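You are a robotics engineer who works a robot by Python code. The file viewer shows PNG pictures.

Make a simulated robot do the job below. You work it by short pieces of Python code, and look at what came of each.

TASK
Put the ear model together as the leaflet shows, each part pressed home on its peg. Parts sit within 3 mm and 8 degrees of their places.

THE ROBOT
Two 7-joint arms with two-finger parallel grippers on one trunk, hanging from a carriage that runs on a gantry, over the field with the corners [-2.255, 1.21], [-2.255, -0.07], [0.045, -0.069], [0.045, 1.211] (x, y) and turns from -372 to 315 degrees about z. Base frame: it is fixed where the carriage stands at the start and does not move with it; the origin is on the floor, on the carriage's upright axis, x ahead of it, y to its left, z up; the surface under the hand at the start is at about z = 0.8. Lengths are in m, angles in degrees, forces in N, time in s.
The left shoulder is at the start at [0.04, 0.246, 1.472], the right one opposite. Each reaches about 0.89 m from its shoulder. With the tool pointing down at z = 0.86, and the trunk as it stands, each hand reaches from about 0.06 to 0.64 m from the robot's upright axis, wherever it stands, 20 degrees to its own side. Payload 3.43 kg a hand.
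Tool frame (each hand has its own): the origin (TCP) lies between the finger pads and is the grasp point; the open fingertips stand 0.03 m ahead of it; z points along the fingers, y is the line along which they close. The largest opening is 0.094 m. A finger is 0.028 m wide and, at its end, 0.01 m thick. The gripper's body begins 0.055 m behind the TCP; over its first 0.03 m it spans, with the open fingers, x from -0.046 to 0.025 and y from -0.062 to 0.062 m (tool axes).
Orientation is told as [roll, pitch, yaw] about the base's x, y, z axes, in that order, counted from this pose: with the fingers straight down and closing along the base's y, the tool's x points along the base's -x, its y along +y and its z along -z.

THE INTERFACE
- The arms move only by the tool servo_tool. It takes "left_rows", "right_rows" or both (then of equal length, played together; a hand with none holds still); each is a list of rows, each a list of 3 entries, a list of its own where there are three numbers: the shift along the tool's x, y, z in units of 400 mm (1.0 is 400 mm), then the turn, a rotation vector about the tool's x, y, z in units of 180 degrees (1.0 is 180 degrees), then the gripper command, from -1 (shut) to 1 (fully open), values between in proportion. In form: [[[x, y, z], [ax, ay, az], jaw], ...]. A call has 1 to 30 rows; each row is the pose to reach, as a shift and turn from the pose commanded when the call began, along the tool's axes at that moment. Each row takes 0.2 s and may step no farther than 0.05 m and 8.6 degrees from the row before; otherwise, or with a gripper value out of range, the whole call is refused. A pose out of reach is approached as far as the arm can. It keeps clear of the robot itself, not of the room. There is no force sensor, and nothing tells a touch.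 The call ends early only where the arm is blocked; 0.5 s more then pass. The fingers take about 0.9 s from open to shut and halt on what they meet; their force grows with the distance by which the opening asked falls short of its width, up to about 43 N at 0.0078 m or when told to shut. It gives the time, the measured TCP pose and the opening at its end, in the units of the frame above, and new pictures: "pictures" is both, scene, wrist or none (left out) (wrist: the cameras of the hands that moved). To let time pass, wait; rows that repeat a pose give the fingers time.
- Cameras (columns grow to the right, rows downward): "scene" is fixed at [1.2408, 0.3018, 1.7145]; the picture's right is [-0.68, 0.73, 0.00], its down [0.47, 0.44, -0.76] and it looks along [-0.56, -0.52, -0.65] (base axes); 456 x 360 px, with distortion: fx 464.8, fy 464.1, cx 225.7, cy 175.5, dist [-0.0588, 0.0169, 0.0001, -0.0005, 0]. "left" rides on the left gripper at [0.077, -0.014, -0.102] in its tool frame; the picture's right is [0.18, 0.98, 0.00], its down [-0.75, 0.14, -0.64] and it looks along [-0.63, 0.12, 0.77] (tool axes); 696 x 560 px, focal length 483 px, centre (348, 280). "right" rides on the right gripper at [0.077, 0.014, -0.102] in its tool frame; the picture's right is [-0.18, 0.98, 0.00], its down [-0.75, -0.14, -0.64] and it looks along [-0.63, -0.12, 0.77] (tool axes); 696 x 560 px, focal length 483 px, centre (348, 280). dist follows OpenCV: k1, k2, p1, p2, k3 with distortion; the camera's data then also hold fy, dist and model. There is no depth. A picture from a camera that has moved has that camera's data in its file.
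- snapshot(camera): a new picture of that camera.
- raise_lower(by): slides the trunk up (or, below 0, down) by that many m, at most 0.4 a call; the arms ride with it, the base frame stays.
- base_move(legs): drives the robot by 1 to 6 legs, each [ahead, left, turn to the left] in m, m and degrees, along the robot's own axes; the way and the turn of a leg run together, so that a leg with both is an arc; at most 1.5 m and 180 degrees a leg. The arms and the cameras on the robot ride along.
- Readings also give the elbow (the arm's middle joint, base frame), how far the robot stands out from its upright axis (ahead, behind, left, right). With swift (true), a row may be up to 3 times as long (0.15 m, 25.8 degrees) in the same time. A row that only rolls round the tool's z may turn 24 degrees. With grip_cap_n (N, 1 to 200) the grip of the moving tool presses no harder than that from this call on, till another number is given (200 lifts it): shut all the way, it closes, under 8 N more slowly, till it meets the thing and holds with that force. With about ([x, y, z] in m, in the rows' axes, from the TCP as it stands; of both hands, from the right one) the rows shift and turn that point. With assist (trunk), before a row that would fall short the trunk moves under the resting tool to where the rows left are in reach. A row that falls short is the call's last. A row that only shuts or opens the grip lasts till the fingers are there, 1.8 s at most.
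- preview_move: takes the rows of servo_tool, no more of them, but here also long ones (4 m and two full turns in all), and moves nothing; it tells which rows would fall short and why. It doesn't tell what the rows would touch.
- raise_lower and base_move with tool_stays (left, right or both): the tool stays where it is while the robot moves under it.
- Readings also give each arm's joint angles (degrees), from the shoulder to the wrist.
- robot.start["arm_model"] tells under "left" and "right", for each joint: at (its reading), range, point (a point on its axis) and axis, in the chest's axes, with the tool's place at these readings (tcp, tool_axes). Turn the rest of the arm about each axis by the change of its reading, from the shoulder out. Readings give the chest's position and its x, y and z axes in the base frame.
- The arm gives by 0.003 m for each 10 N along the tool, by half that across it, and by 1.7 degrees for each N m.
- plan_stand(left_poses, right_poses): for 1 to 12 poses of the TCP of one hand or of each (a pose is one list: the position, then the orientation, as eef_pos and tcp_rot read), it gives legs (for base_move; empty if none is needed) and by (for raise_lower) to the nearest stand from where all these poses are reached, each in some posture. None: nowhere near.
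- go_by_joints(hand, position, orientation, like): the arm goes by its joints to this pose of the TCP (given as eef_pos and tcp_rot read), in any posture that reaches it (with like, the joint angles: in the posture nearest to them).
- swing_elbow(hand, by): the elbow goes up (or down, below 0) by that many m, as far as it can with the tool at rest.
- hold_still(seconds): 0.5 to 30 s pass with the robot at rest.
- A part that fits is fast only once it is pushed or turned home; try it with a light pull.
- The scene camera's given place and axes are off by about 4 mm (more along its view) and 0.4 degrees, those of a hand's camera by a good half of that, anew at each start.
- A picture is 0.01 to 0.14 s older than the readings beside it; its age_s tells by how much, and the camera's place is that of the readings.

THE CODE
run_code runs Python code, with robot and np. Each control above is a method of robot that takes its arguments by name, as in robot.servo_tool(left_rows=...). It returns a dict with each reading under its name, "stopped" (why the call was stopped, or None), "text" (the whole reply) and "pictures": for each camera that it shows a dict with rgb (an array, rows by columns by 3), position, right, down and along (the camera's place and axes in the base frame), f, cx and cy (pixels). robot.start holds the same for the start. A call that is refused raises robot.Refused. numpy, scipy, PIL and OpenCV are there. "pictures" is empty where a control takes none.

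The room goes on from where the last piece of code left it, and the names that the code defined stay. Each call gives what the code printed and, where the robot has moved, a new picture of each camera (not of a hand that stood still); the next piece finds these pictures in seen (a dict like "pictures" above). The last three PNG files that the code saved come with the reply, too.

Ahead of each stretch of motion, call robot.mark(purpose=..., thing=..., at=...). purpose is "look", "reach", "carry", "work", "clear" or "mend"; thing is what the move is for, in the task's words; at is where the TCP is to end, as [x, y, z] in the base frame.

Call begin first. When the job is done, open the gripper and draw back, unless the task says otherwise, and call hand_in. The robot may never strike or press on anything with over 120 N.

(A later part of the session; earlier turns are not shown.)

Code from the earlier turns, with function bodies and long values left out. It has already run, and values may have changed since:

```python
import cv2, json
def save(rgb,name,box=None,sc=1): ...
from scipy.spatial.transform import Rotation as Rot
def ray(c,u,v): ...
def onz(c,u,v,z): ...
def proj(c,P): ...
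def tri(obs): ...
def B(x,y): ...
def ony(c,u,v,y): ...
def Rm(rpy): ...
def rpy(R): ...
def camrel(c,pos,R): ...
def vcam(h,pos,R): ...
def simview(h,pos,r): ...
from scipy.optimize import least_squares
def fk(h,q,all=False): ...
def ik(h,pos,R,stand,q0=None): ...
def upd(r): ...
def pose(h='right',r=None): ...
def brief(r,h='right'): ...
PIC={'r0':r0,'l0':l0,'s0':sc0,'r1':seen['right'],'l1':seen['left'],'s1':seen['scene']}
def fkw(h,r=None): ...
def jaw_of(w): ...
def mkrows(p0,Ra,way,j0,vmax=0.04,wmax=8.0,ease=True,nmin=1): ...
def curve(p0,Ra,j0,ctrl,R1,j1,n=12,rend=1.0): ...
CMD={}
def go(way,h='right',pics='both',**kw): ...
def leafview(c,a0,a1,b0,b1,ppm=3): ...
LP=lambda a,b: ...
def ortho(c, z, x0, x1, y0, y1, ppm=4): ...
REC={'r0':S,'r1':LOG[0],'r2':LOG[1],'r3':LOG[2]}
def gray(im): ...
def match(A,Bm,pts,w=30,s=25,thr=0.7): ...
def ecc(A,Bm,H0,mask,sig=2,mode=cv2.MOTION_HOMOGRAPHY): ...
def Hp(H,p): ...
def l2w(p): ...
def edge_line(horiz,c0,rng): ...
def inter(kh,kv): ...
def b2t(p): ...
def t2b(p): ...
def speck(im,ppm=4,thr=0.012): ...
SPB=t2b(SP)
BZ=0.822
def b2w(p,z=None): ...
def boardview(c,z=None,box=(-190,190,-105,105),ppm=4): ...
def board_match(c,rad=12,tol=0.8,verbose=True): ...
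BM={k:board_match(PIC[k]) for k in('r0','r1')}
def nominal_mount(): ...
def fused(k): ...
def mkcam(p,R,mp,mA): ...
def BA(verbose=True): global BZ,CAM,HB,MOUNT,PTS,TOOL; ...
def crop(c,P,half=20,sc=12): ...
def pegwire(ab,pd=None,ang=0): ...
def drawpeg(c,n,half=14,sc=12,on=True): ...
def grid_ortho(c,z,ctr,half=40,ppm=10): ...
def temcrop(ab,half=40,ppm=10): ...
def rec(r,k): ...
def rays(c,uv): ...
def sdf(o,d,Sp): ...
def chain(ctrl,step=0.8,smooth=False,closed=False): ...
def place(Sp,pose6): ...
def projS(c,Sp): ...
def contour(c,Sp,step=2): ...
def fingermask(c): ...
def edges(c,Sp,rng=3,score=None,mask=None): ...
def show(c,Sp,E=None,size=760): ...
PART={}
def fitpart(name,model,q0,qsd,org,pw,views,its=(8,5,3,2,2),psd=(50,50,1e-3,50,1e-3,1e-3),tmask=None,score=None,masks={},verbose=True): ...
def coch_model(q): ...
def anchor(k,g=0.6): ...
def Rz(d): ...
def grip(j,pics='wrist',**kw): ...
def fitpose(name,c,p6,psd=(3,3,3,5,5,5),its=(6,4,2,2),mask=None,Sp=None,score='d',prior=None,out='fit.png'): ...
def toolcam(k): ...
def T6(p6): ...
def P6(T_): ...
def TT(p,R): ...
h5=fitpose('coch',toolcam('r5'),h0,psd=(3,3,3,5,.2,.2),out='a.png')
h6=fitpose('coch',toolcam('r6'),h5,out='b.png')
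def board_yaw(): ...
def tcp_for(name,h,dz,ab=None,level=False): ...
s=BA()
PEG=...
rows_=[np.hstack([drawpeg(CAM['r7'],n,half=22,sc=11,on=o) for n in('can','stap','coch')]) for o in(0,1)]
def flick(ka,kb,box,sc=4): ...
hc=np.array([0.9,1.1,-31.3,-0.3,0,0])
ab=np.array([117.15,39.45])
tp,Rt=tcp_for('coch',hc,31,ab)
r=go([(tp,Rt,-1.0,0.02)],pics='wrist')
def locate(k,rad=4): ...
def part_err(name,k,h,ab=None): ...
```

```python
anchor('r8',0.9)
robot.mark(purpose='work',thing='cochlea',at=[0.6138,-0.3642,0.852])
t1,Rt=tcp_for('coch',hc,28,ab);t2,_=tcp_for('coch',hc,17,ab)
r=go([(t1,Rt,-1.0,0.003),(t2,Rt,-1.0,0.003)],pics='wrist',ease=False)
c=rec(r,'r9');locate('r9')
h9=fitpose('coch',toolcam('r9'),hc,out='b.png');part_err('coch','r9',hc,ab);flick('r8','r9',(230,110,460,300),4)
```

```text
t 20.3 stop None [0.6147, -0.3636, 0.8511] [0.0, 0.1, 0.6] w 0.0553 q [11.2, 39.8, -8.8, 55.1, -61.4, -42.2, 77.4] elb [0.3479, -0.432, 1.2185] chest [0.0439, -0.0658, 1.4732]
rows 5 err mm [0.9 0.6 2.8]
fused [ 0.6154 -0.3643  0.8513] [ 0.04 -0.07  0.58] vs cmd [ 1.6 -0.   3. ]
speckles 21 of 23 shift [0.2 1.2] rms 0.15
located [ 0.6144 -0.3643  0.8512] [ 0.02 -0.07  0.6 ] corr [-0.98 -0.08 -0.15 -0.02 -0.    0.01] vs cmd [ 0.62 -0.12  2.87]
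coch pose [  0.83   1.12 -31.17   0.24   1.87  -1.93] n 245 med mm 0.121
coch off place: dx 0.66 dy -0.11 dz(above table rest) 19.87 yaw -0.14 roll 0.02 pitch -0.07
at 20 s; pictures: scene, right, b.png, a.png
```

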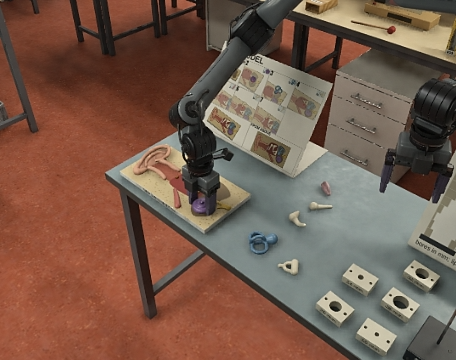

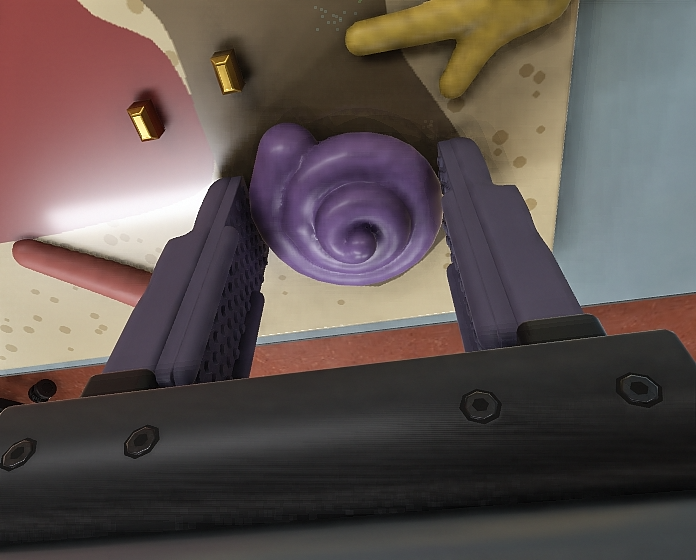

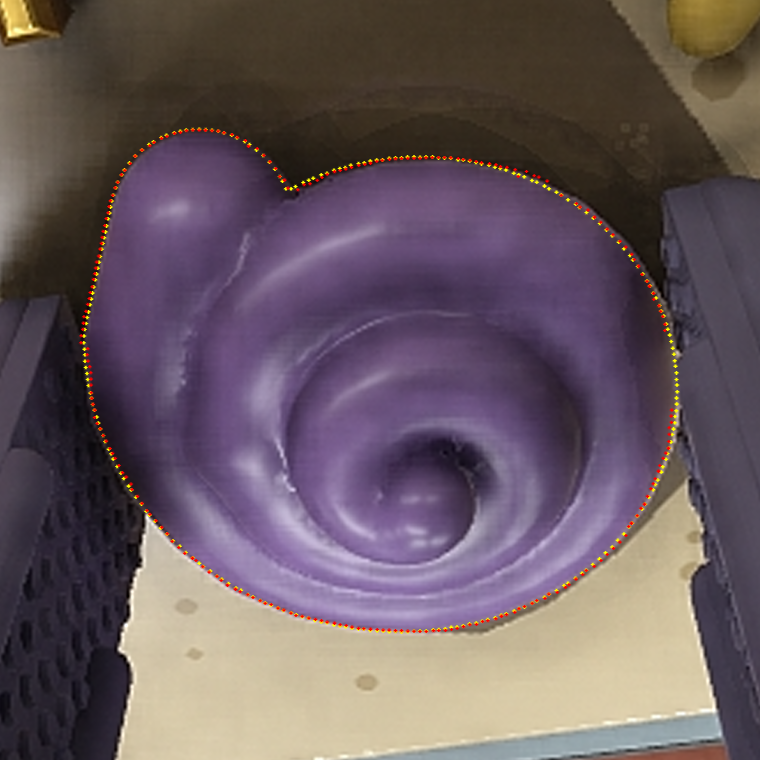

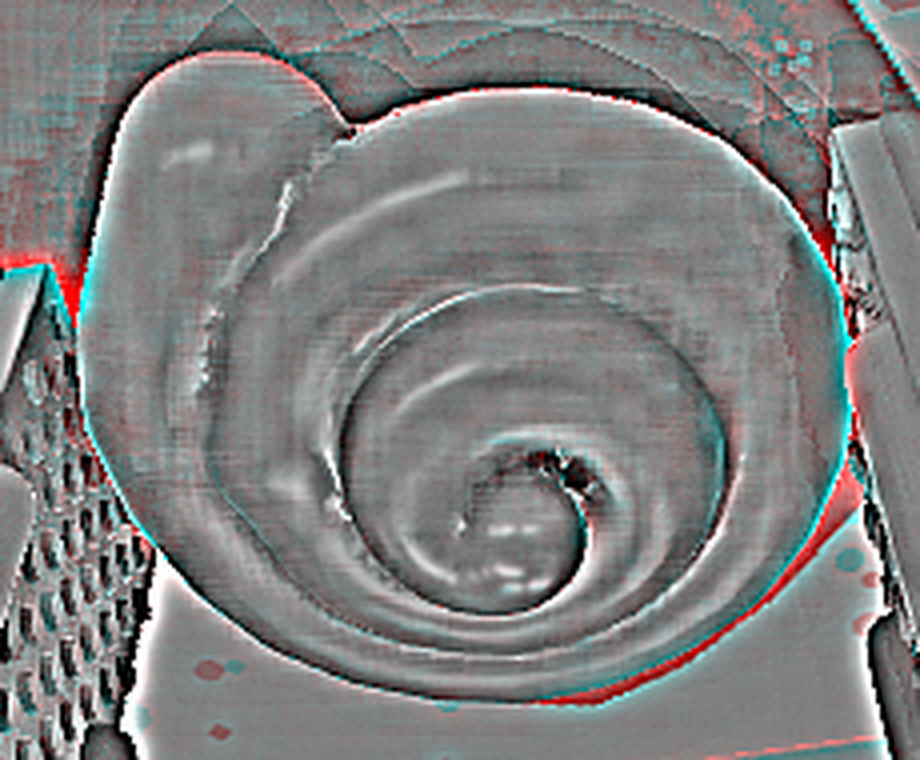

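```python
t2,_=tcp_for('coch',hc,13,ab)
r=go([(t2,Rt,-1.0,0.002)],pics='wrist',ease=False)
c=rec(r,'r10');locate('r10')
part_err('coch','r10',hc,ab);flick('r9','r10',(100,0,600,360),2.5)
```

```text
t 21.2 stop None [0.6148, -0.3637, 0.8511] [0.1, 0.2, 0.7] w 0.0553 q [11.4, 39.7, -8.9, 54.8, -61.6, -42.3, 77.3] elb [0.3485, -0.4294, 1.2206] chest [0.0438, -0.066, 1.4733]
rows 3 err mm [1.  0.5 6.8]
fused [ 0.615  -0.3644  0.851 ] [0.06 0.13 0.68] vs cmd [ 1.3 -0.1  6.7]
speckles 22 of 24 shift [0.4 0.5] rms 0.14
located [ 0.6145 -0.3644  0.8512] [0.05 0.13 0.65] corr [-0.57  0.01  0.19 -0.01 -0.   -0.03] vs cmd [ 0.71 -0.14  6.87]
coch off place: dx 0.64 dy -0.11 dz(above table rest) 19.87 yaw -0.09 roll 0.05 pitch 0.13
at 21 s; pictures: scene, a.png
```

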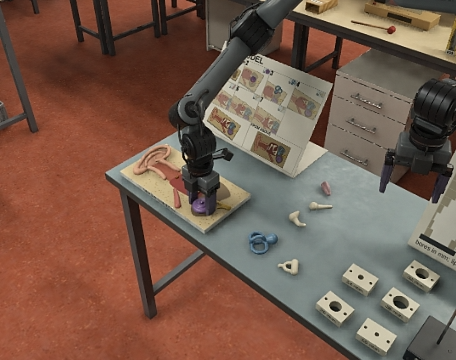

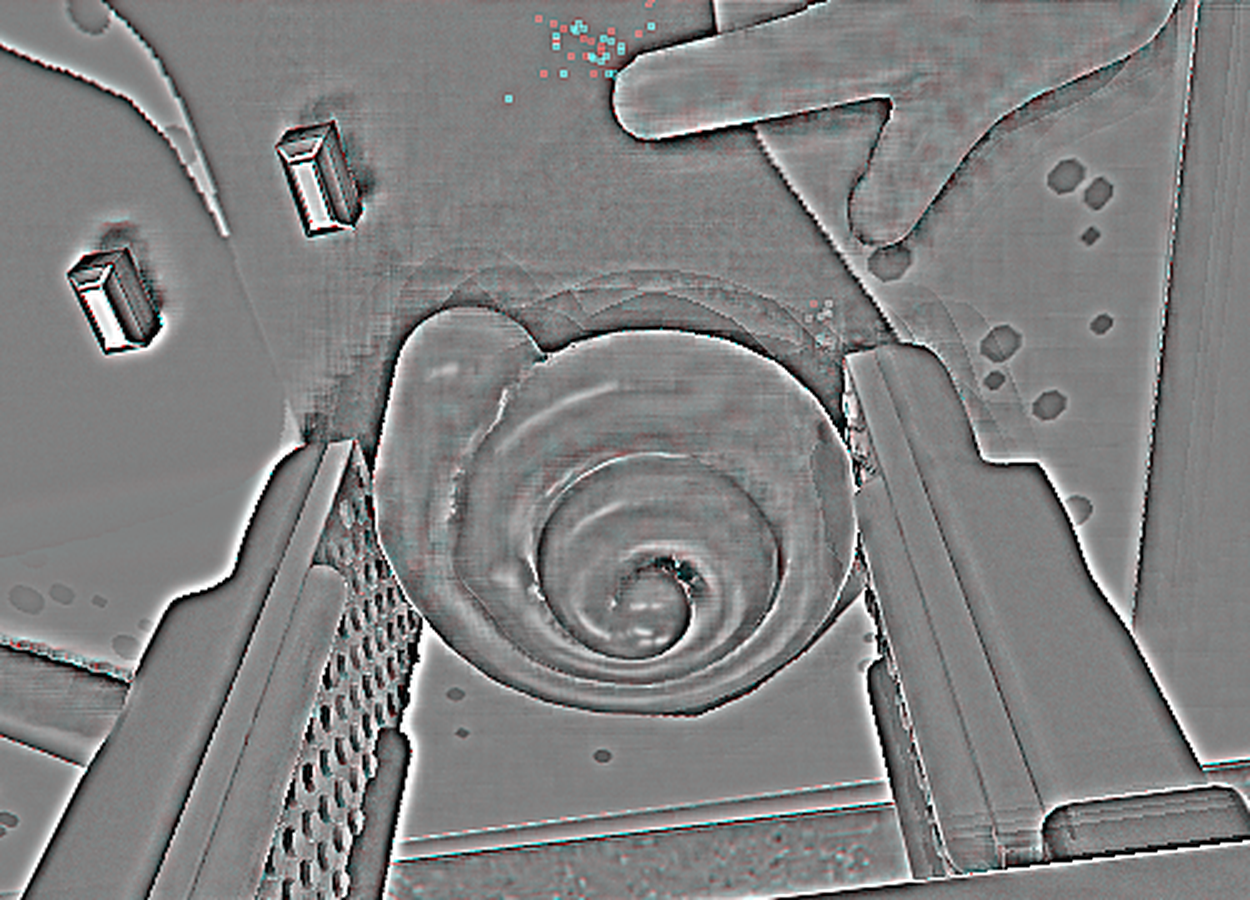

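```python
p,R=TOOL['r10']
r=go([(p+[-0.0003,0,0.0015],Rt,-1.0,0.005)],pics='wrist',ease=False)
c=rec(r,'r11');locate('r11')
part_err('coch','r11',hc,ab);flick('r10','r11',(100,0,600,360),2.5)
```

```text
t 22.1 stop None [0.6143, -0.3646, 0.8516] [0.1, -0.3, 0.6] w 0.0553 q [10.8, 39.9, -8.5, 55.9, -61.8, -42.3, 77.9] elb [0.3456, -0.4342, 1.2205] chest [0.044, -0.0658, 1.473]
rows 2 err mm [ 0.1 -0.2 -1.1]
fused [ 0.6149 -0.3643  0.8527] [ 0.12 -0.22  0.61] vs cmd [ 0.7  0.1 -0. ]
speckles 22 of 24 shift [0.  0.6] rms 0.19
located [ 0.6144 -0.3642  0.8528] [ 0.08 -0.22  0.58] corr [-0.49  0.01  0.16 -0.03 -0.   -0.03] vs cmd [0.26 0.11 0.14]
coch off place: dx 0.79 dy 0.02 dz(above table rest) 21.51 yaw -0.16 roll 0.09 pitch -0.22
at 22 s; pictures: scene, a.png
```

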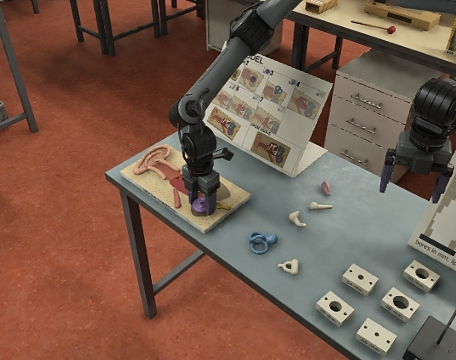

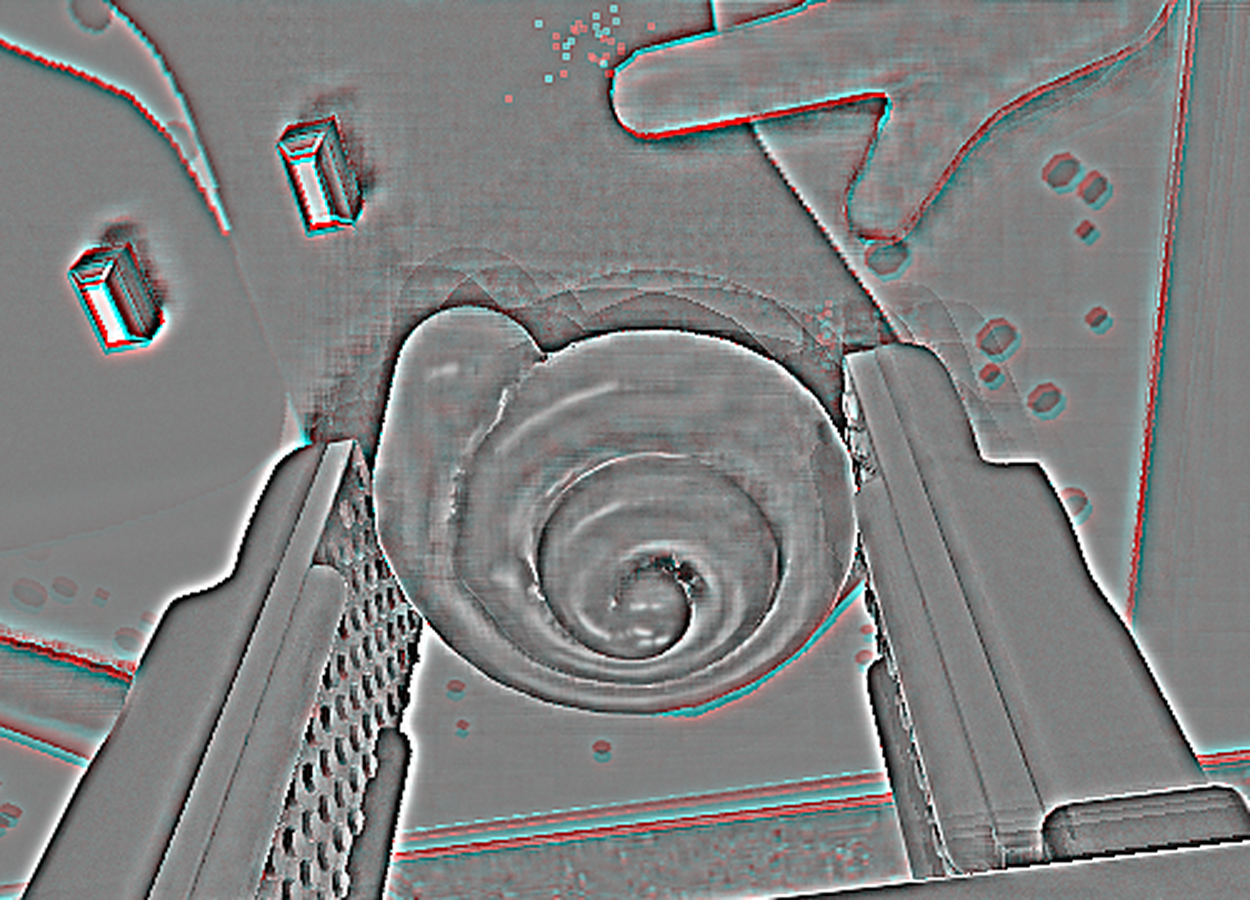

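```python
robot.mark(purpose='work',thing='cochlea',at=[0.6144,-0.3643,0.851])
seat=TOOL['r10'][0].copy()
r=go([(np.array([0.6142,-0.3643,seat[2]-0.0005]),Rt,-1.0,0.005)],pics='wrist',ease=False)
c=rec(r,'r12');locate('r12')
part_err('coch','r12',hc,ab);flick('r10','r12',(100,0,600,360),2.5)
```

```text
t 22.7 stop None [0.6144, -0.3636, 0.8517] [0.0, -0.2, 0.6] w 0.0553 q [11.1, 39.8, -8.8, 55.2, -61.4, -42.3, 77.4] elb [0.3477, -0.4339, 1.2187] chest [0.0439, -0.0659, 1.4731]
rows 1 err mm [0.2 0.7 1. ]
fused [ 0.6151 -0.3644  0.8512] [ 0.01 -0.14  0.62] vs cmd [ 0.9 -0.1  0.6]
speckles 22 of 24 shift [-0.3  0.7] rms 0.13
located [ 0.6146 -0.3641  0.8511] [ 0.01 -0.14  0.61] corr [-0.54  0.32 -0.15  0.    0.   -0.01] vs cmd [0.39 0.2  0.42]
coch off place: dx 0.90 dy 0.12 dz(above table rest) 19.80 yaw -0.13 roll 0.01 pitch -0.14
at 23 s; pictures: scene, a.png
```

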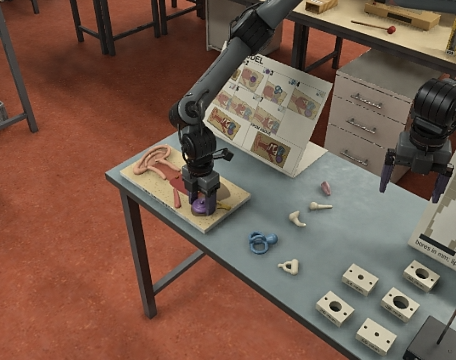

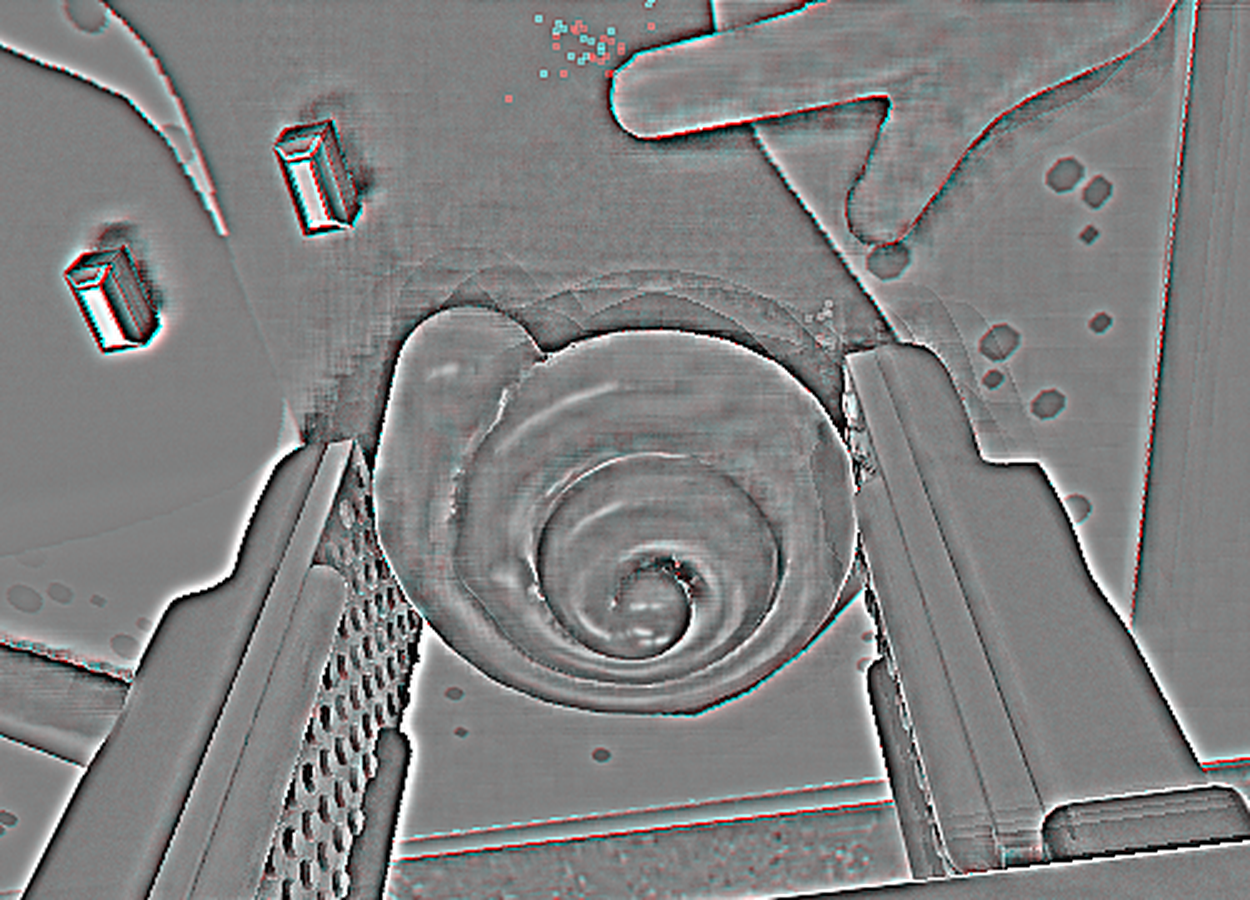

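```python
xy=np.array([0.6141,-0.3643])
r=go([(np.r_[xy,seat[2]-0.010],Rt,-1.0,0.004)],pics='wrist',ease=False,extra=[-1.0])
c=rec(r,'r13');locate('r13');part_err('coch','r13',hc,ab)
if not r['stopped']:
    r=go([(np.r_[xy,seat[2]-0.001],Rt,-1.0,0.005),(np.r_[xy,seat[2]+0.0005],Rt,-1.0,0.001)],pics='wrist',ease=False)
    c=rec(r,'r14');locate('r14');part_err('coch','r14',hc,ab);flick('r13','r14',(100,0,600,360),2.5)
```

```text
t 23.7 stop None [0.6158, -0.3646, 0.8497] [0.1, 0.4, 0.9] w 0.0553 q [11.9, 39.5, -9.1, 54.0, -61.6, -42.2, 76.6] elb [0.349, -0.4272, 1.2192] chest [0.0439, -0.066, 1.4734]
rows 4 err mm [ 1.7 -0.3  8.5]
fused [ 0.6157 -0.3638  0.8501] [0.14 0.39 0.97] vs cmd [1.6 0.5 8.9]
speckles 22 of 25 shift [0.5 0.7] rms 0.16
located [ 0.6152 -0.3642  0.8502] [0.13 0.39 0.98] corr [-0.53 -0.38  0.08 -0.   -0.01  0.  ] vs cmd [1.07 0.1  8.99]
coch off place: dx 1.19 dy 0.09 dz(above table rest) 18.86 yaw 0.24 roll 0.13 pitch 0.39
t 24.6 stop None [0.6144, -0.3648, 0.852] [0.1, 0.1, 0.8] w 0.0553 q [11.3, 39.8, -8.7, 55.1, -61.9, -42.3, 77.5] elb [0.345, -0.4284, 1.2206] chest [0.044, -0.0658, 1.4729]
rows 4 err mm [ 0.3 -0.5  0.3]
fused [ 0.6151 -0.3642  0.8522] [0.15 0.1  0.76] vs cmd [1.  0.1 0.5]
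speckles 21 of 24 shift [0.3 0.4] rms 0.13
located [ 0.6149 -0.3642  0.8518] [0.15 0.11 0.74] corr [-0.19 -0.04 -0.41 -0.    0.   -0.02] vs cmd [0.78 0.08 0.14]
coch off place: dx 1.06 dy 0.08 dz(above table rest) 20.51 yaw 0.00 roll 0.15 pitch 0.11
at 25 s; pictures: scene, a.png
```

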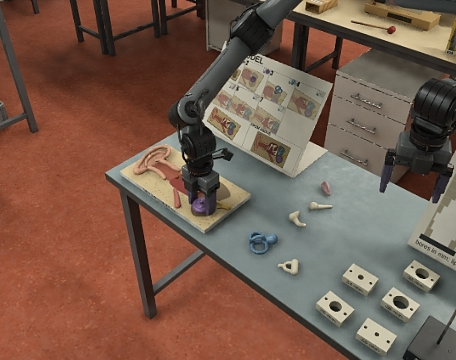

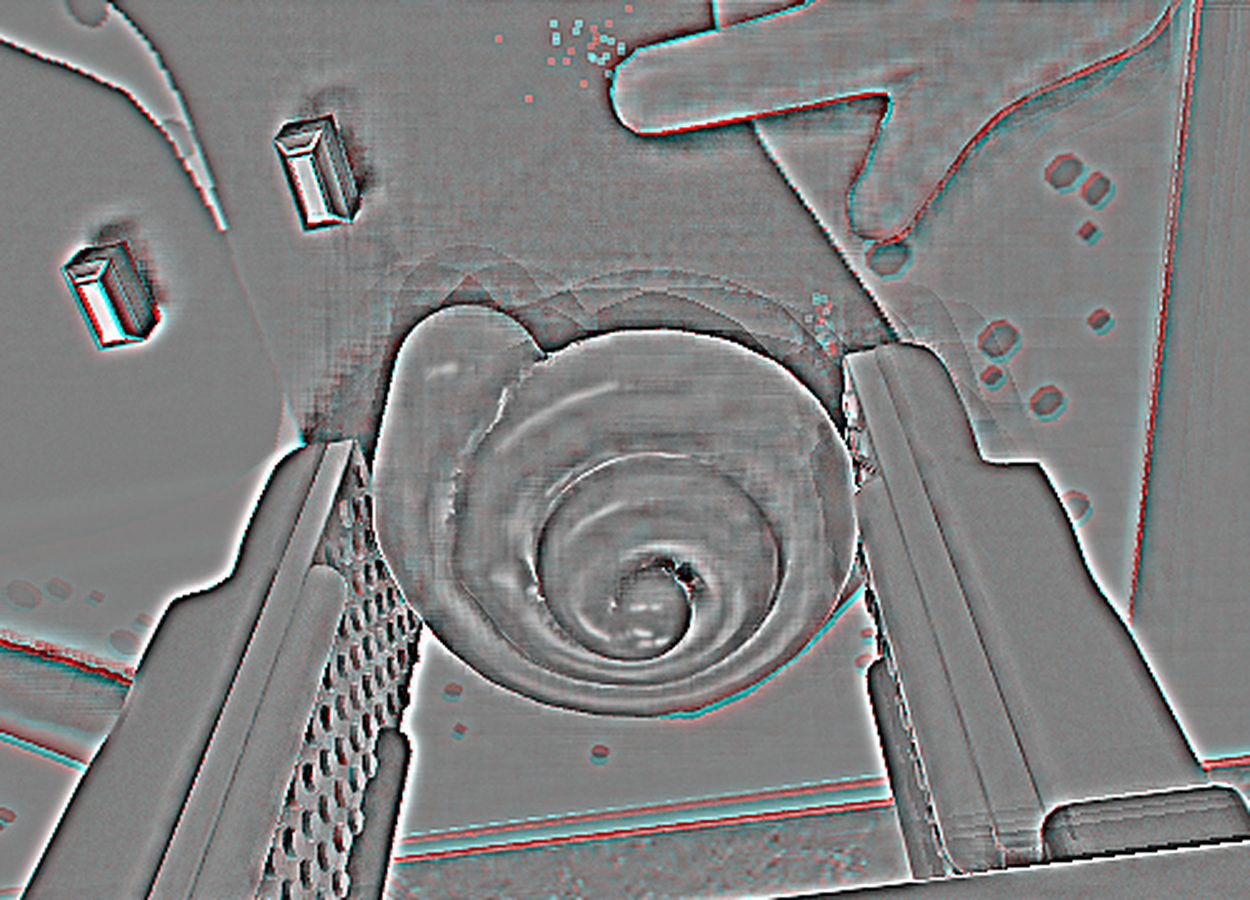

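```python
flick('r10','r13',(100,0,600,360),2.5)
for k in('r8','r10','r12','r13','r14'):
    hh=fitpose('coch',toolcam(k),hc,psd=(3,3,3,5,.3,.3),its=(3,2,2),out=None)
save(np.hstack([crop(CAM[k],b2w((68,4),0.823),40,8)[0] for k in('r10','r13')]),'b.png')
save(np.hstack([crop(CAM['r5'],b2w((165,-95),0.812),100,4)[0],crop(CAM['r4'],b2w((175,-95),0.812),100,4)[0]]),'c.png')
```

```text
coch pose [  0.56   1.18 -30.93  -0.37   0.04  -1.35] n 254 med mm 0.088
coch pose [  0.62   1.21 -30.85   0.14   1.36  -1.55] n 239 med mm 0.117
coch pose [  0.67   1.11 -30.99   0.02   1.42  -1.54] n 246 med mm 0.11
coch pose [  0.31   1.16 -30.11  -0.38   1.07  -1.65] n 240 med mm 0.098
coch pose [  0.44   1.04 -30.37  -0.76   0.75  -1.71] n 242 med mm 0.094
at 25 s; pictures: a.png, b.png, c.png
```

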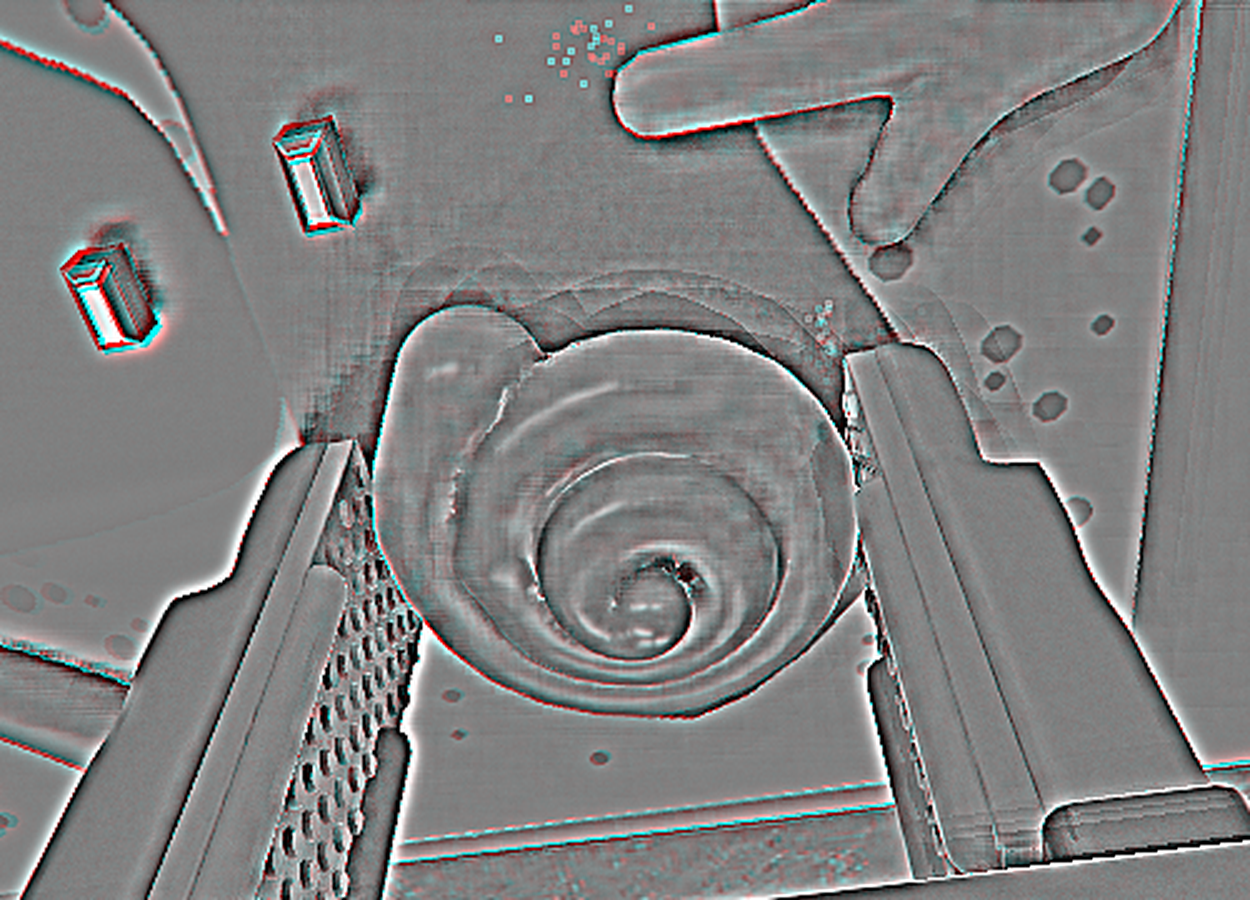

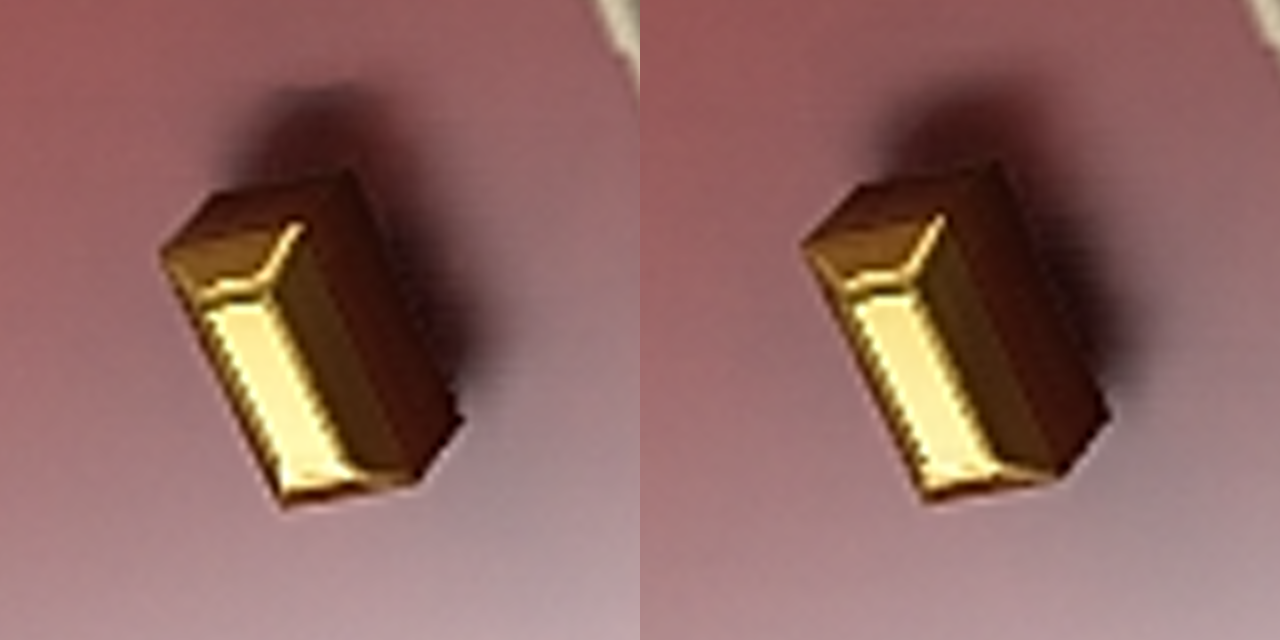

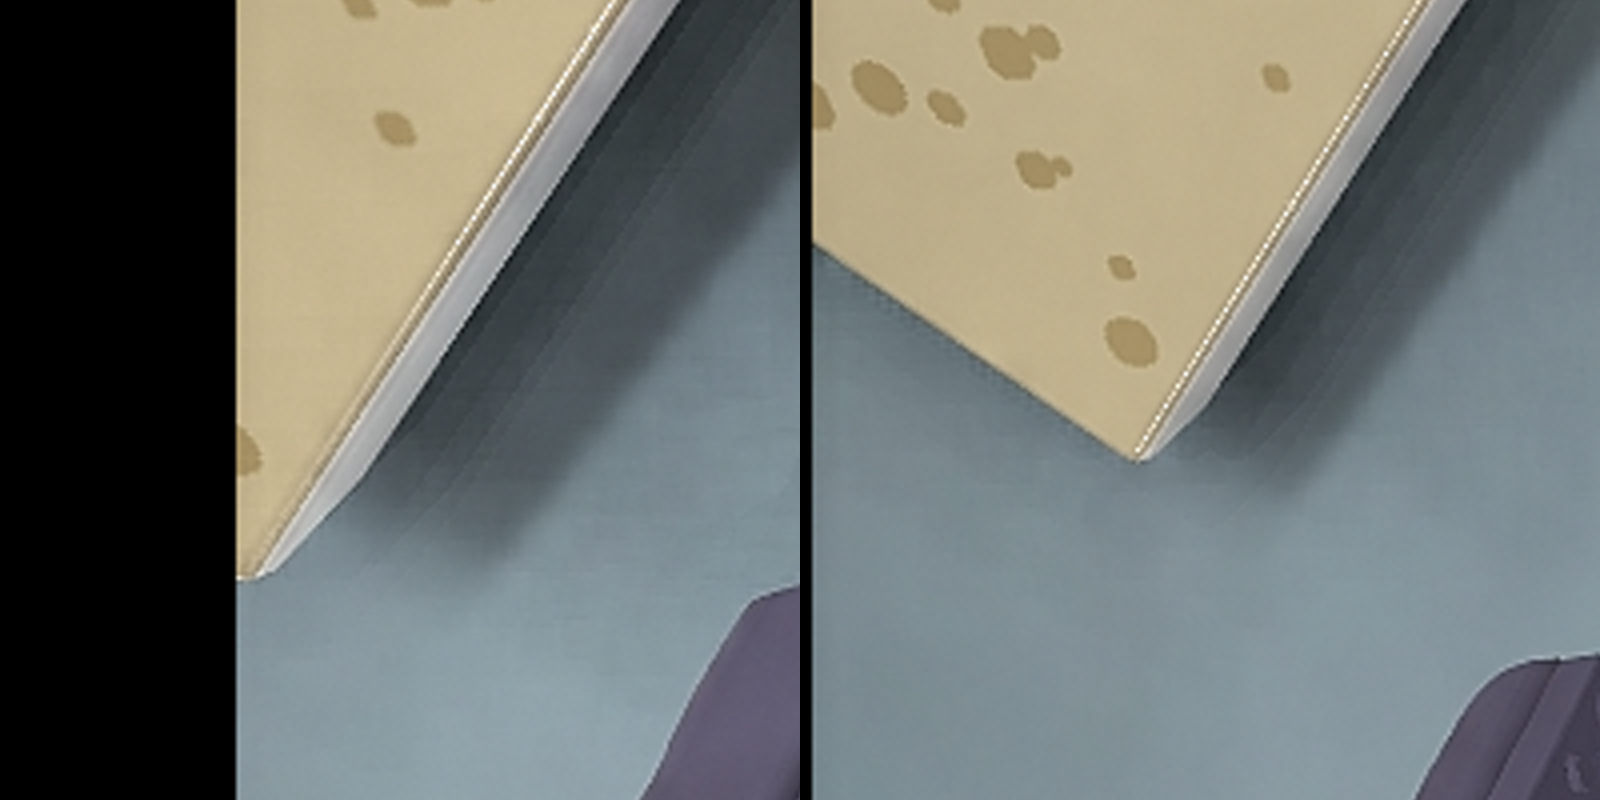

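```python
xy=np.array([0.6142,-0.3643])
r=go([(np.r_[xy,0.8455],Rt,-1.0,0.004)],pics='wrist',ease=False)
c=rec(r,'r15');locate('r15');part_err('coch','r15',hc,ab)
z15=TOOL['r15'][0][2]
r=go([(np.r_[xy,0.8495],Rt,-1.0,0.004),(np.r_[xy,0.8508],Rt,-1.0,0.0013)],pics='wrist',ease=False)
c=rec(r,'r16');locate('r16');part_err('coch','r16',hc,ab);flick('r15','r16',(100,0,600,360),2.5)
```

```text
t 25.3 stop None [0.6163, -0.3655, 0.8503] [0.2, 0.2, 0.8] w 0.0553 q [11.6, 39.6, -8.9, 54.3, -61.4, -42.1, 76.8] elb [0.3481, -0.4291, 1.2172] chest [0.0439, -0.0659, 1.4734]
rows 2 err mm [ 2.1 -1.2  4.8]
fused [ 0.6155 -0.3645  0.8503] [0.2  0.17 0.78] vs cmd [ 1.3 -0.2  4.8]
speckles 22 of 26 shift [0.2 0.9] rms 0.16
located [ 0.6148 -0.3646  0.8502] [0.18 0.16 0.8 ] corr [-0.71 -0.06 -0.06 -0.02 -0.    0.02] vs cmd [ 0.62 -0.29  4.72]
coch off place: dx 0.97 dy -0.28 dz(above table rest) 18.92 yaw 0.07 roll 0.18 pitch 0.16
t 26.1 stop None [0.6141, -0.3649, 0.851] [0.1, 0.1, 0.7] w 0.0553 q [11.3, 39.7, -8.8, 55.0, -61.6, -42.3, 77.3] elb [0.3464, -0.4325, 1.2201] chest [0.044, -0.0658, 1.473]
rows 2 err mm [-0.1 -0.6  0.2]
fused [ 0.6149 -0.3642  0.8515] [0.1  0.07 0.73] vs cmd [0.7 0.1 0.7]
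speckles 21 of 26 shift [0.1 0.6] rms 0.14
located [ 0.6145 -0.3642  0.8512] [0.09 0.07 0.74] corr [-0.39  0.06 -0.24 -0.01  0.    0.01] vs cmd [0.31 0.14 0.44]
coch off place: dx 0.71 dy 0.10 dz(above table rest) 19.95 yaw 0.00 roll 0.09 pitch 0.07
at 26 s; pictures: scene, a.png
```

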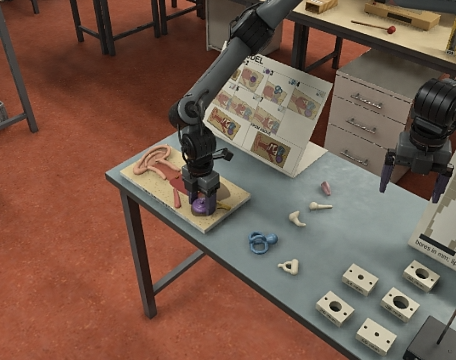

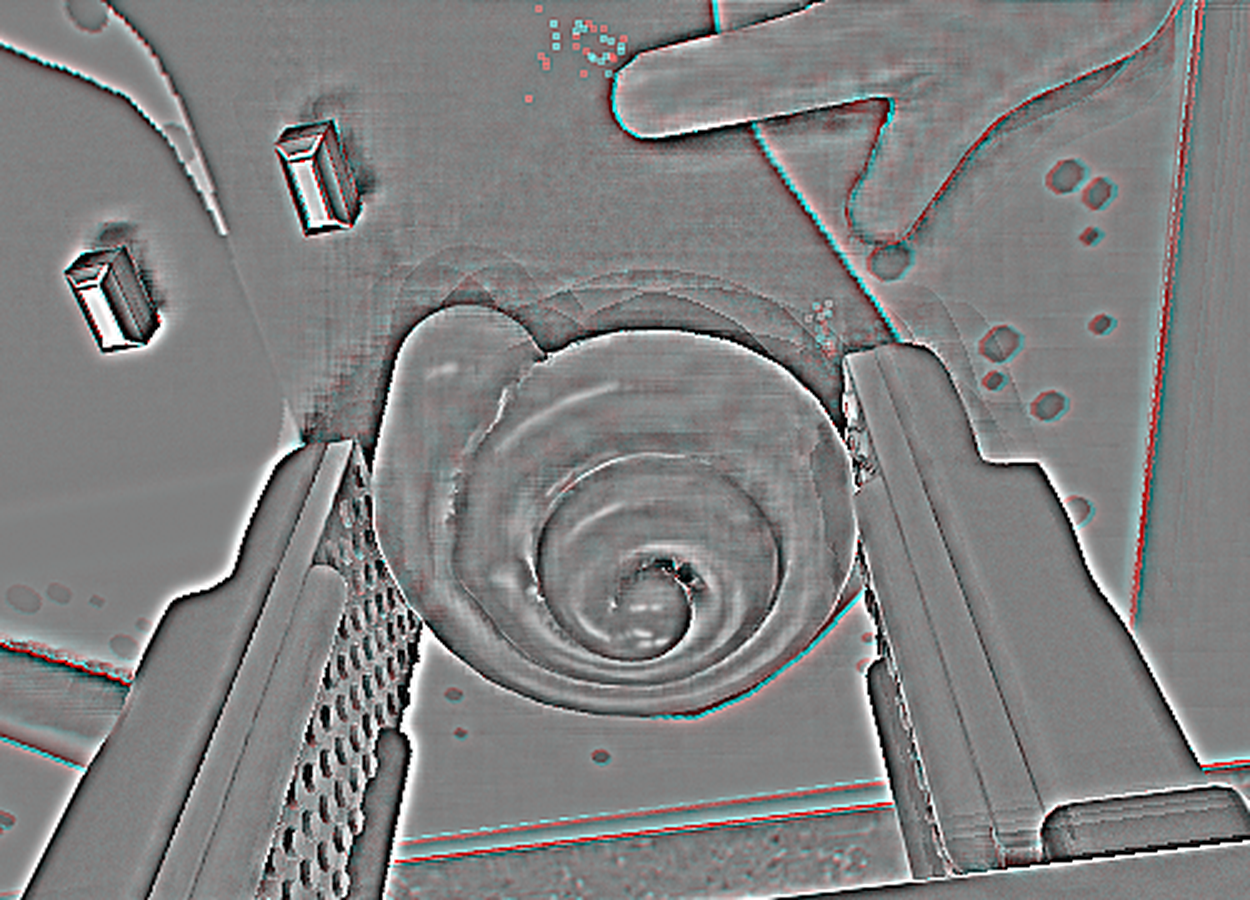

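```python
P,_=contour(toolcam('r10'),place(PART['coch']['Sp'],hc))
m=np.zeros((560,696),np.uint8);cv2.fillPoly(m,[cv2.convexHull(P.astype(np.int32))],255)
m2=cv2.dilate(m,np.ones((5,5),np.uint8));m2[235:,380:]=cv2.erode(m,np.ones((7,7),np.uint8))[235:,380:]
for k in('r8','r9','r11','r12','r13','r14','r15','r16'):
    H,cc=ecc(PIC['r10']['rgb'],PIC[k]['rgb'],np.eye(3),m2,0.8,cv2.MOTION_AFFINE)
    print(k,'scale x %.4f y %.4f'%(H[0,0],H[1,1]),'rot %.2f'%np.degrees((H[1,0]-H[0,1])/2),'shift',(Hp(H,[348,210])[0]-[348,210]).round(2),round(cc,3),'tool',(TOOL[k][0]-TOOL['r10'][0])*1000,'fk',(fkw('right',dict(REC[k],**{'chest position':[0,0,0]}))[0]-fkw('right',dict(REC['r10'],**{'chest position':[0,0,0]}))[0])*1000)
sv=robot.snapshot(camera='scene')['pictures']['scene']
save(sv['rgb'],'a.png',(160,160,260,240),10)
```

```text
r8 scale x 1.0121 y 0.9999 rot 0.40 shift [ 0.36 -0.21] 0.801 tool [-1.3581  0.0845 10.7153] fk [-0.7932 -1.7275 11.0791]
r9 scale x 1.0000 y 0.9995 rot -0.00 shift [-0.02  0.01] 0.985 tool [-0.0948  0.0185 -0.0049] fk [ 0.787  -0.1624  0.542 ]
r11 scale x 1.0003 y 1.0000 rot 0.01 shift [-0.04 -0.  ] 0.97 tool [-0.0401  0.1067  1.6376] fk [-0.0492  0.6832  2.3775]
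r12 scale x 1.0002 y 0.9994 rot -0.02 shift [-0.02  0.01] 0.983 tool [ 0.1132  0.2498 -0.0761] fk [ 0.0328 -0.4781  0.295 ]
r13 scale x 1.0047 y 1.0068 rot -0.03 shift [-0.14  0.36] 0.966 tool [ 0.6934  0.1501 -1.0093] fk [ 0.4411  0.9012 -1.2199]
r14 scale x 1.0054 y 1.0073 rot 0.01 shift [-0.2   0.42] 0.959 tool [0.404  0.1338 0.6352] fk [0.3223 0.2719 1.484 ]
r15 scale x 1.0053 y 1.0065 rot 0.01 shift [-0.17  0.47] 0.964 tool [ 0.3519 -0.2394 -0.9518] fk [ 0.6843  0.0804 -0.9768]
r16 scale x 1.0051 y 1.0068 rot 0.04 shift [-0.2   0.45] 0.966 tool [0.0396 0.1897 0.0732] fk [0.2399 0.7138 0.3973]
at 26 s; pictures: a.png
```

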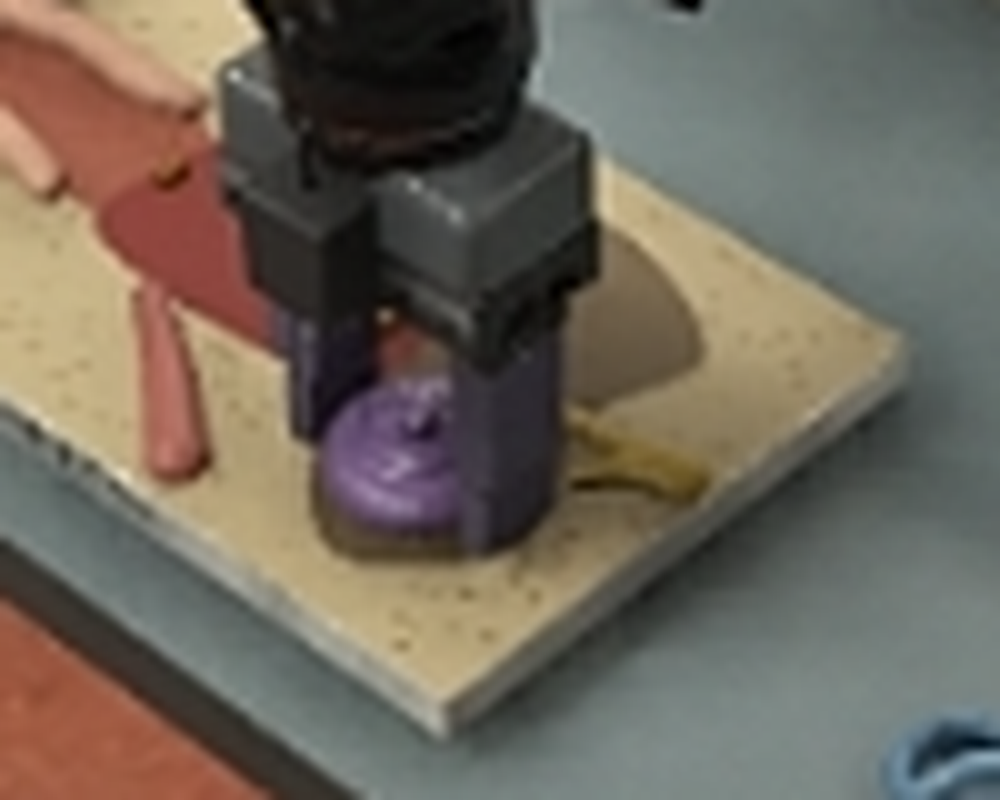

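```python
def finger_free():
    m=np.zeros((560,696),np.uint8)
    cv2.fillPoly(m,[np.array([(10,10),(290,10),(300,100),(235,120),(205,170),(150,240),(10,230)]),np.array([(470,110),(480,60),(545,30),(560,30),(545,200),(505,170),(495,130)]),np.array([(275,290),(440,290),(445,305),(270,325)]),np.array([(10,290),(120,310),(105,345),(10,355)])],255)
    return m
def relpose(ka,kb):
    """board motion against the camera, by feature flow on the plane"""
    A,Bm=[np.clip((lambda g:(g-cv2.GaussianBlur(g,(0,0),6))*300+128)(np.log(PIC[k]['rgb'].astype(np.float32).mean(2)+10)),0,255).astype(np.uint8) for k in(ka,kb)]
    Pw=np.vstack([b2w(SPB[BM[ka][0]]),b2w(PEG['can'],BZ+.005),b2w(PEG['stap'],BZ+.005)]);u=proj(CAM[ka],Pw).astype(np.float32)
    v,st,er=cv2.calcOpticalFlowPyrLK(A,Bm,u,None,winSize=(21,21),maxLevel=1);ok=st[:,0]==1
    p0,Ra=TOOL[ka]
    f=lambda x:((proj(mkcam(p0+x[:3]/1000,Rot.from_rotvec(x[3:],degrees=True).as_matrix()@Ra,MOUNT['p'],MOUNT['A']),Pw)-v)[ok]).ravel()
    s=least_squares(f,np.zeros(6),loss='soft_l1',f_scale=0.1);x=s.x
    Tb=TT(p0+x[:3]/1000,Rot.from_rotvec(x[3:],degrees=True).as_matrix()@Ra)
    return x,(Tb@T6(hc))[:3,3]-(TT(p0,Ra)@T6(hc))[:3,3],np.median(np.abs(s.fun))
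for ka,kb in [('r10','r9'),('r10','r11'),('r10','r12'),('r10','r13'),('r13','r14'),('r13','r15'),('r13','r16')]:
    x,d,e=relpose(ka,kb);print(ka,kb,x.round(2),'socket moved',d.round(2),round(e,3))
```

```text
r10 r9 [-0.08  0.02  0.01 -0.03 -0.16 -0.04] socket moved [ 0.01 -0.    0.02] 0.035
r10 r11 [ 0.04  0.14  1.63  0.01 -0.23 -0.06] socket moved [0.16 0.14 1.63] 0.041
r10 r12 [ 0.16  0.22 -0.03 -0.02 -0.18 -0.03] socket moved [ 0.26  0.21 -0.02] 0.032
r10 r13 [ 0.64  0.06 -0.95  0.17  0.16  0.34] socket moved [ 0.55  0.16 -0.95] 0.043
r13 r14 [-0.17  0.11  1.49 -0.11 -0.16 -0.27] socket moved [-0.08  0.04  1.49] 0.039
r13 r15 [-0.24 -0.27 -0.02 -0.07 -0.08 -0.19] socket moved [-0.2  -0.31 -0.02] 0.026
r13 r16 [-0.55  0.14  0.98 -0.15 -0.17 -0.26] socket moved [-0.45  0.05  0.98] 0.038
at 26 s; pictures: none, as the robot has not moved
```

```python
r=go([(np.r_[xy,0.8537],Rt,-1.0,0.0015)],pics='wrist',ease=False)
c=rec(r,'r17');locate('r17');part_err('coch','r17',hc,ab);print(relpose('r16','r17'));flick('r16','r17',(100,0,600,360),2.5)
```

```text
t 26.8 stop None [0.6156, -0.3638, 0.8545] [0.1, 0.1, 0.7] w 0.0553 q [11.2, 39.9, -8.5, 55.5, -62.3, -42.5, 77.9] elb [0.3452, -0.432, 1.2215] chest [0.0439, -0.0658, 1.4731]
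rows 2 err mm [1.4 0.5 0.8]
fused [ 0.6154 -0.3641  0.8545] [0.08 0.1  0.69] vs cmd [1.2 0.2 0.8]
speckles 23 of 26 shift [0.2 1. ] rms 0.21
located [ 0.6146 -0.3641  0.8537] [0.07 0.1  0.68] corr [-0.73  0.01 -0.81 -0.01  0.   -0.  ] vs cmd [ 0.44  0.17 -0.01]
coch off place: dx 0.82 dy 0.13 dz(above table rest) 22.39 yaw -0.05 roll 0.07 pitch 0.10
(array([ 0.0851, -0.0381,  2.5246,  0.0339,  0.0417, -0.0012]), array([ 0.0624, -0.0196,  2.5247]), np.float64(0.04379616145600096))
at 27 s; pictures: scene, a.png
```

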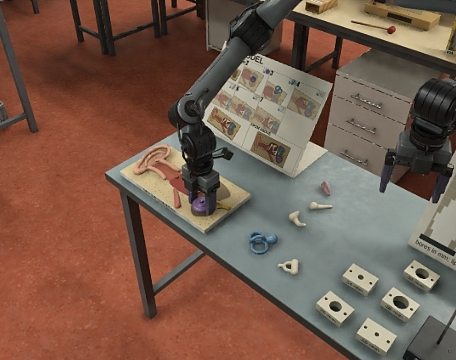

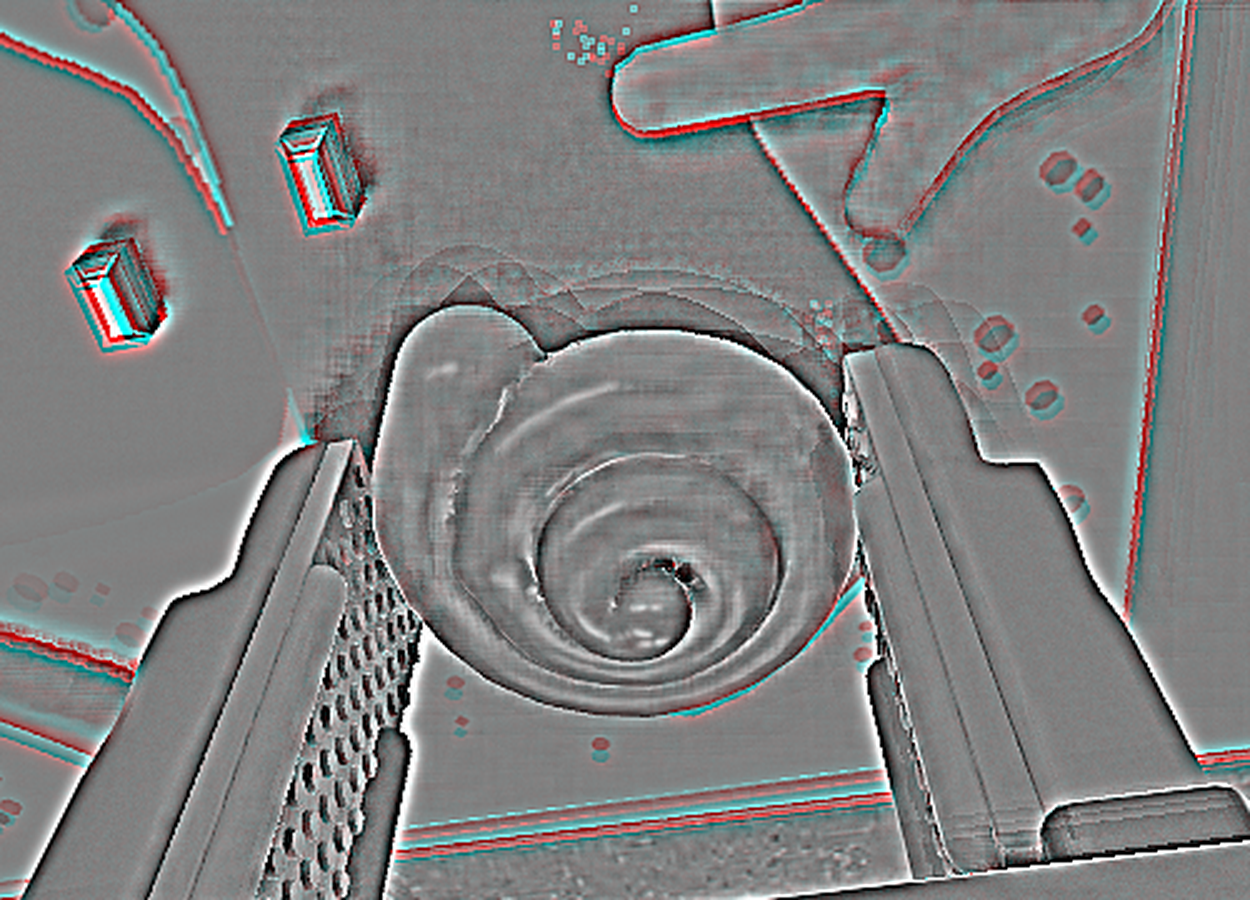

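```python
robot.mark(purpose='mend',thing='cochlea',at=[0.6142,-0.3643,0.850])
r=go([(np.r_[xy,0.8585],Rt,-1.0,0.0025)],pics='wrist',ease=False)
c=rec(r,'r18');locate('r18');print(relpose('r17','r18'))
r=go([(np.r_[xy,0.8495],Rt,-1.0,0.002)],pics='wrist',ease=False)
c=rec(r,'r19');locate('r19');part_err('coch','r19',hc,ab);print(relpose('r15','r19'))
```

```text
t 27.4 stop None [0.614, -0.3632, 0.8579] [0.1, 0.1, 0.8] w 0.0553 q [10.8, 40.2, -8.0, 56.6, -63.3, -42.8, 78.8] elb [0.3442, -0.4318, 1.222] chest [0.0439, -0.0658, 1.4731]
rows 2 err mm [-0.2  1.1 -0.6]
fused [ 0.6147 -0.3642  0.8587] [0.1  0.13 0.77] vs cmd [0.5 0.1 0.2]
speckles 22 of 25 shift [-0.2  0.6] rms 0.21
located [ 0.6144 -0.3639  0.8585] [0.09 0.13 0.75] corr [-0.32  0.34 -0.25 -0.01  0.   -0.02] vs cmd [ 0.16  0.42 -0.01]
(array([ 0.1174, -0.1274,  4.6994,  0.4856,  0.5487,  0.3004]), array([-0.1891,  0.1414,  4.7038]), np.float64(1.092700631946954))
t 28.7 stop None [0.6146, -0.3639, 0.8499] [0.2, 0.1, 0.8] w 0.0553 q [11.4, 39.7, -8.8, 54.6, -61.5, -42.2, 77.0] elb [0.3462, -0.4329, 1.2199] chest [0.0439, -0.0657, 1.4731]
rows 5 err mm [0.4 0.4 0.4]
fused [ 0.615  -0.3645  0.8507] [0.17 0.14 0.75] vs cmd [ 0.8 -0.2  1.2]
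speckles 21 of 24 shift [0.  0.6] rms 0.15
located [ 0.6147 -0.3644  0.8504] [0.15 0.13 0.77] corr [-0.28  0.17 -0.25 -0.02 -0.    0.02] vs cmd [ 0.54 -0.08  0.93]
coch off place: dx 0.91 dy -0.08 dz(above table rest) 19.13 yaw 0.04 roll 0.15 pitch 0.14
(array([-0.0487,  0.2086,  0.1781, -0.0413,  0.0025, -0.0409]), array([-0.0492,  0.1854,  0.1772]), np.float64(0.030540740142555478))
at 29 s; pictures: scene, right
```

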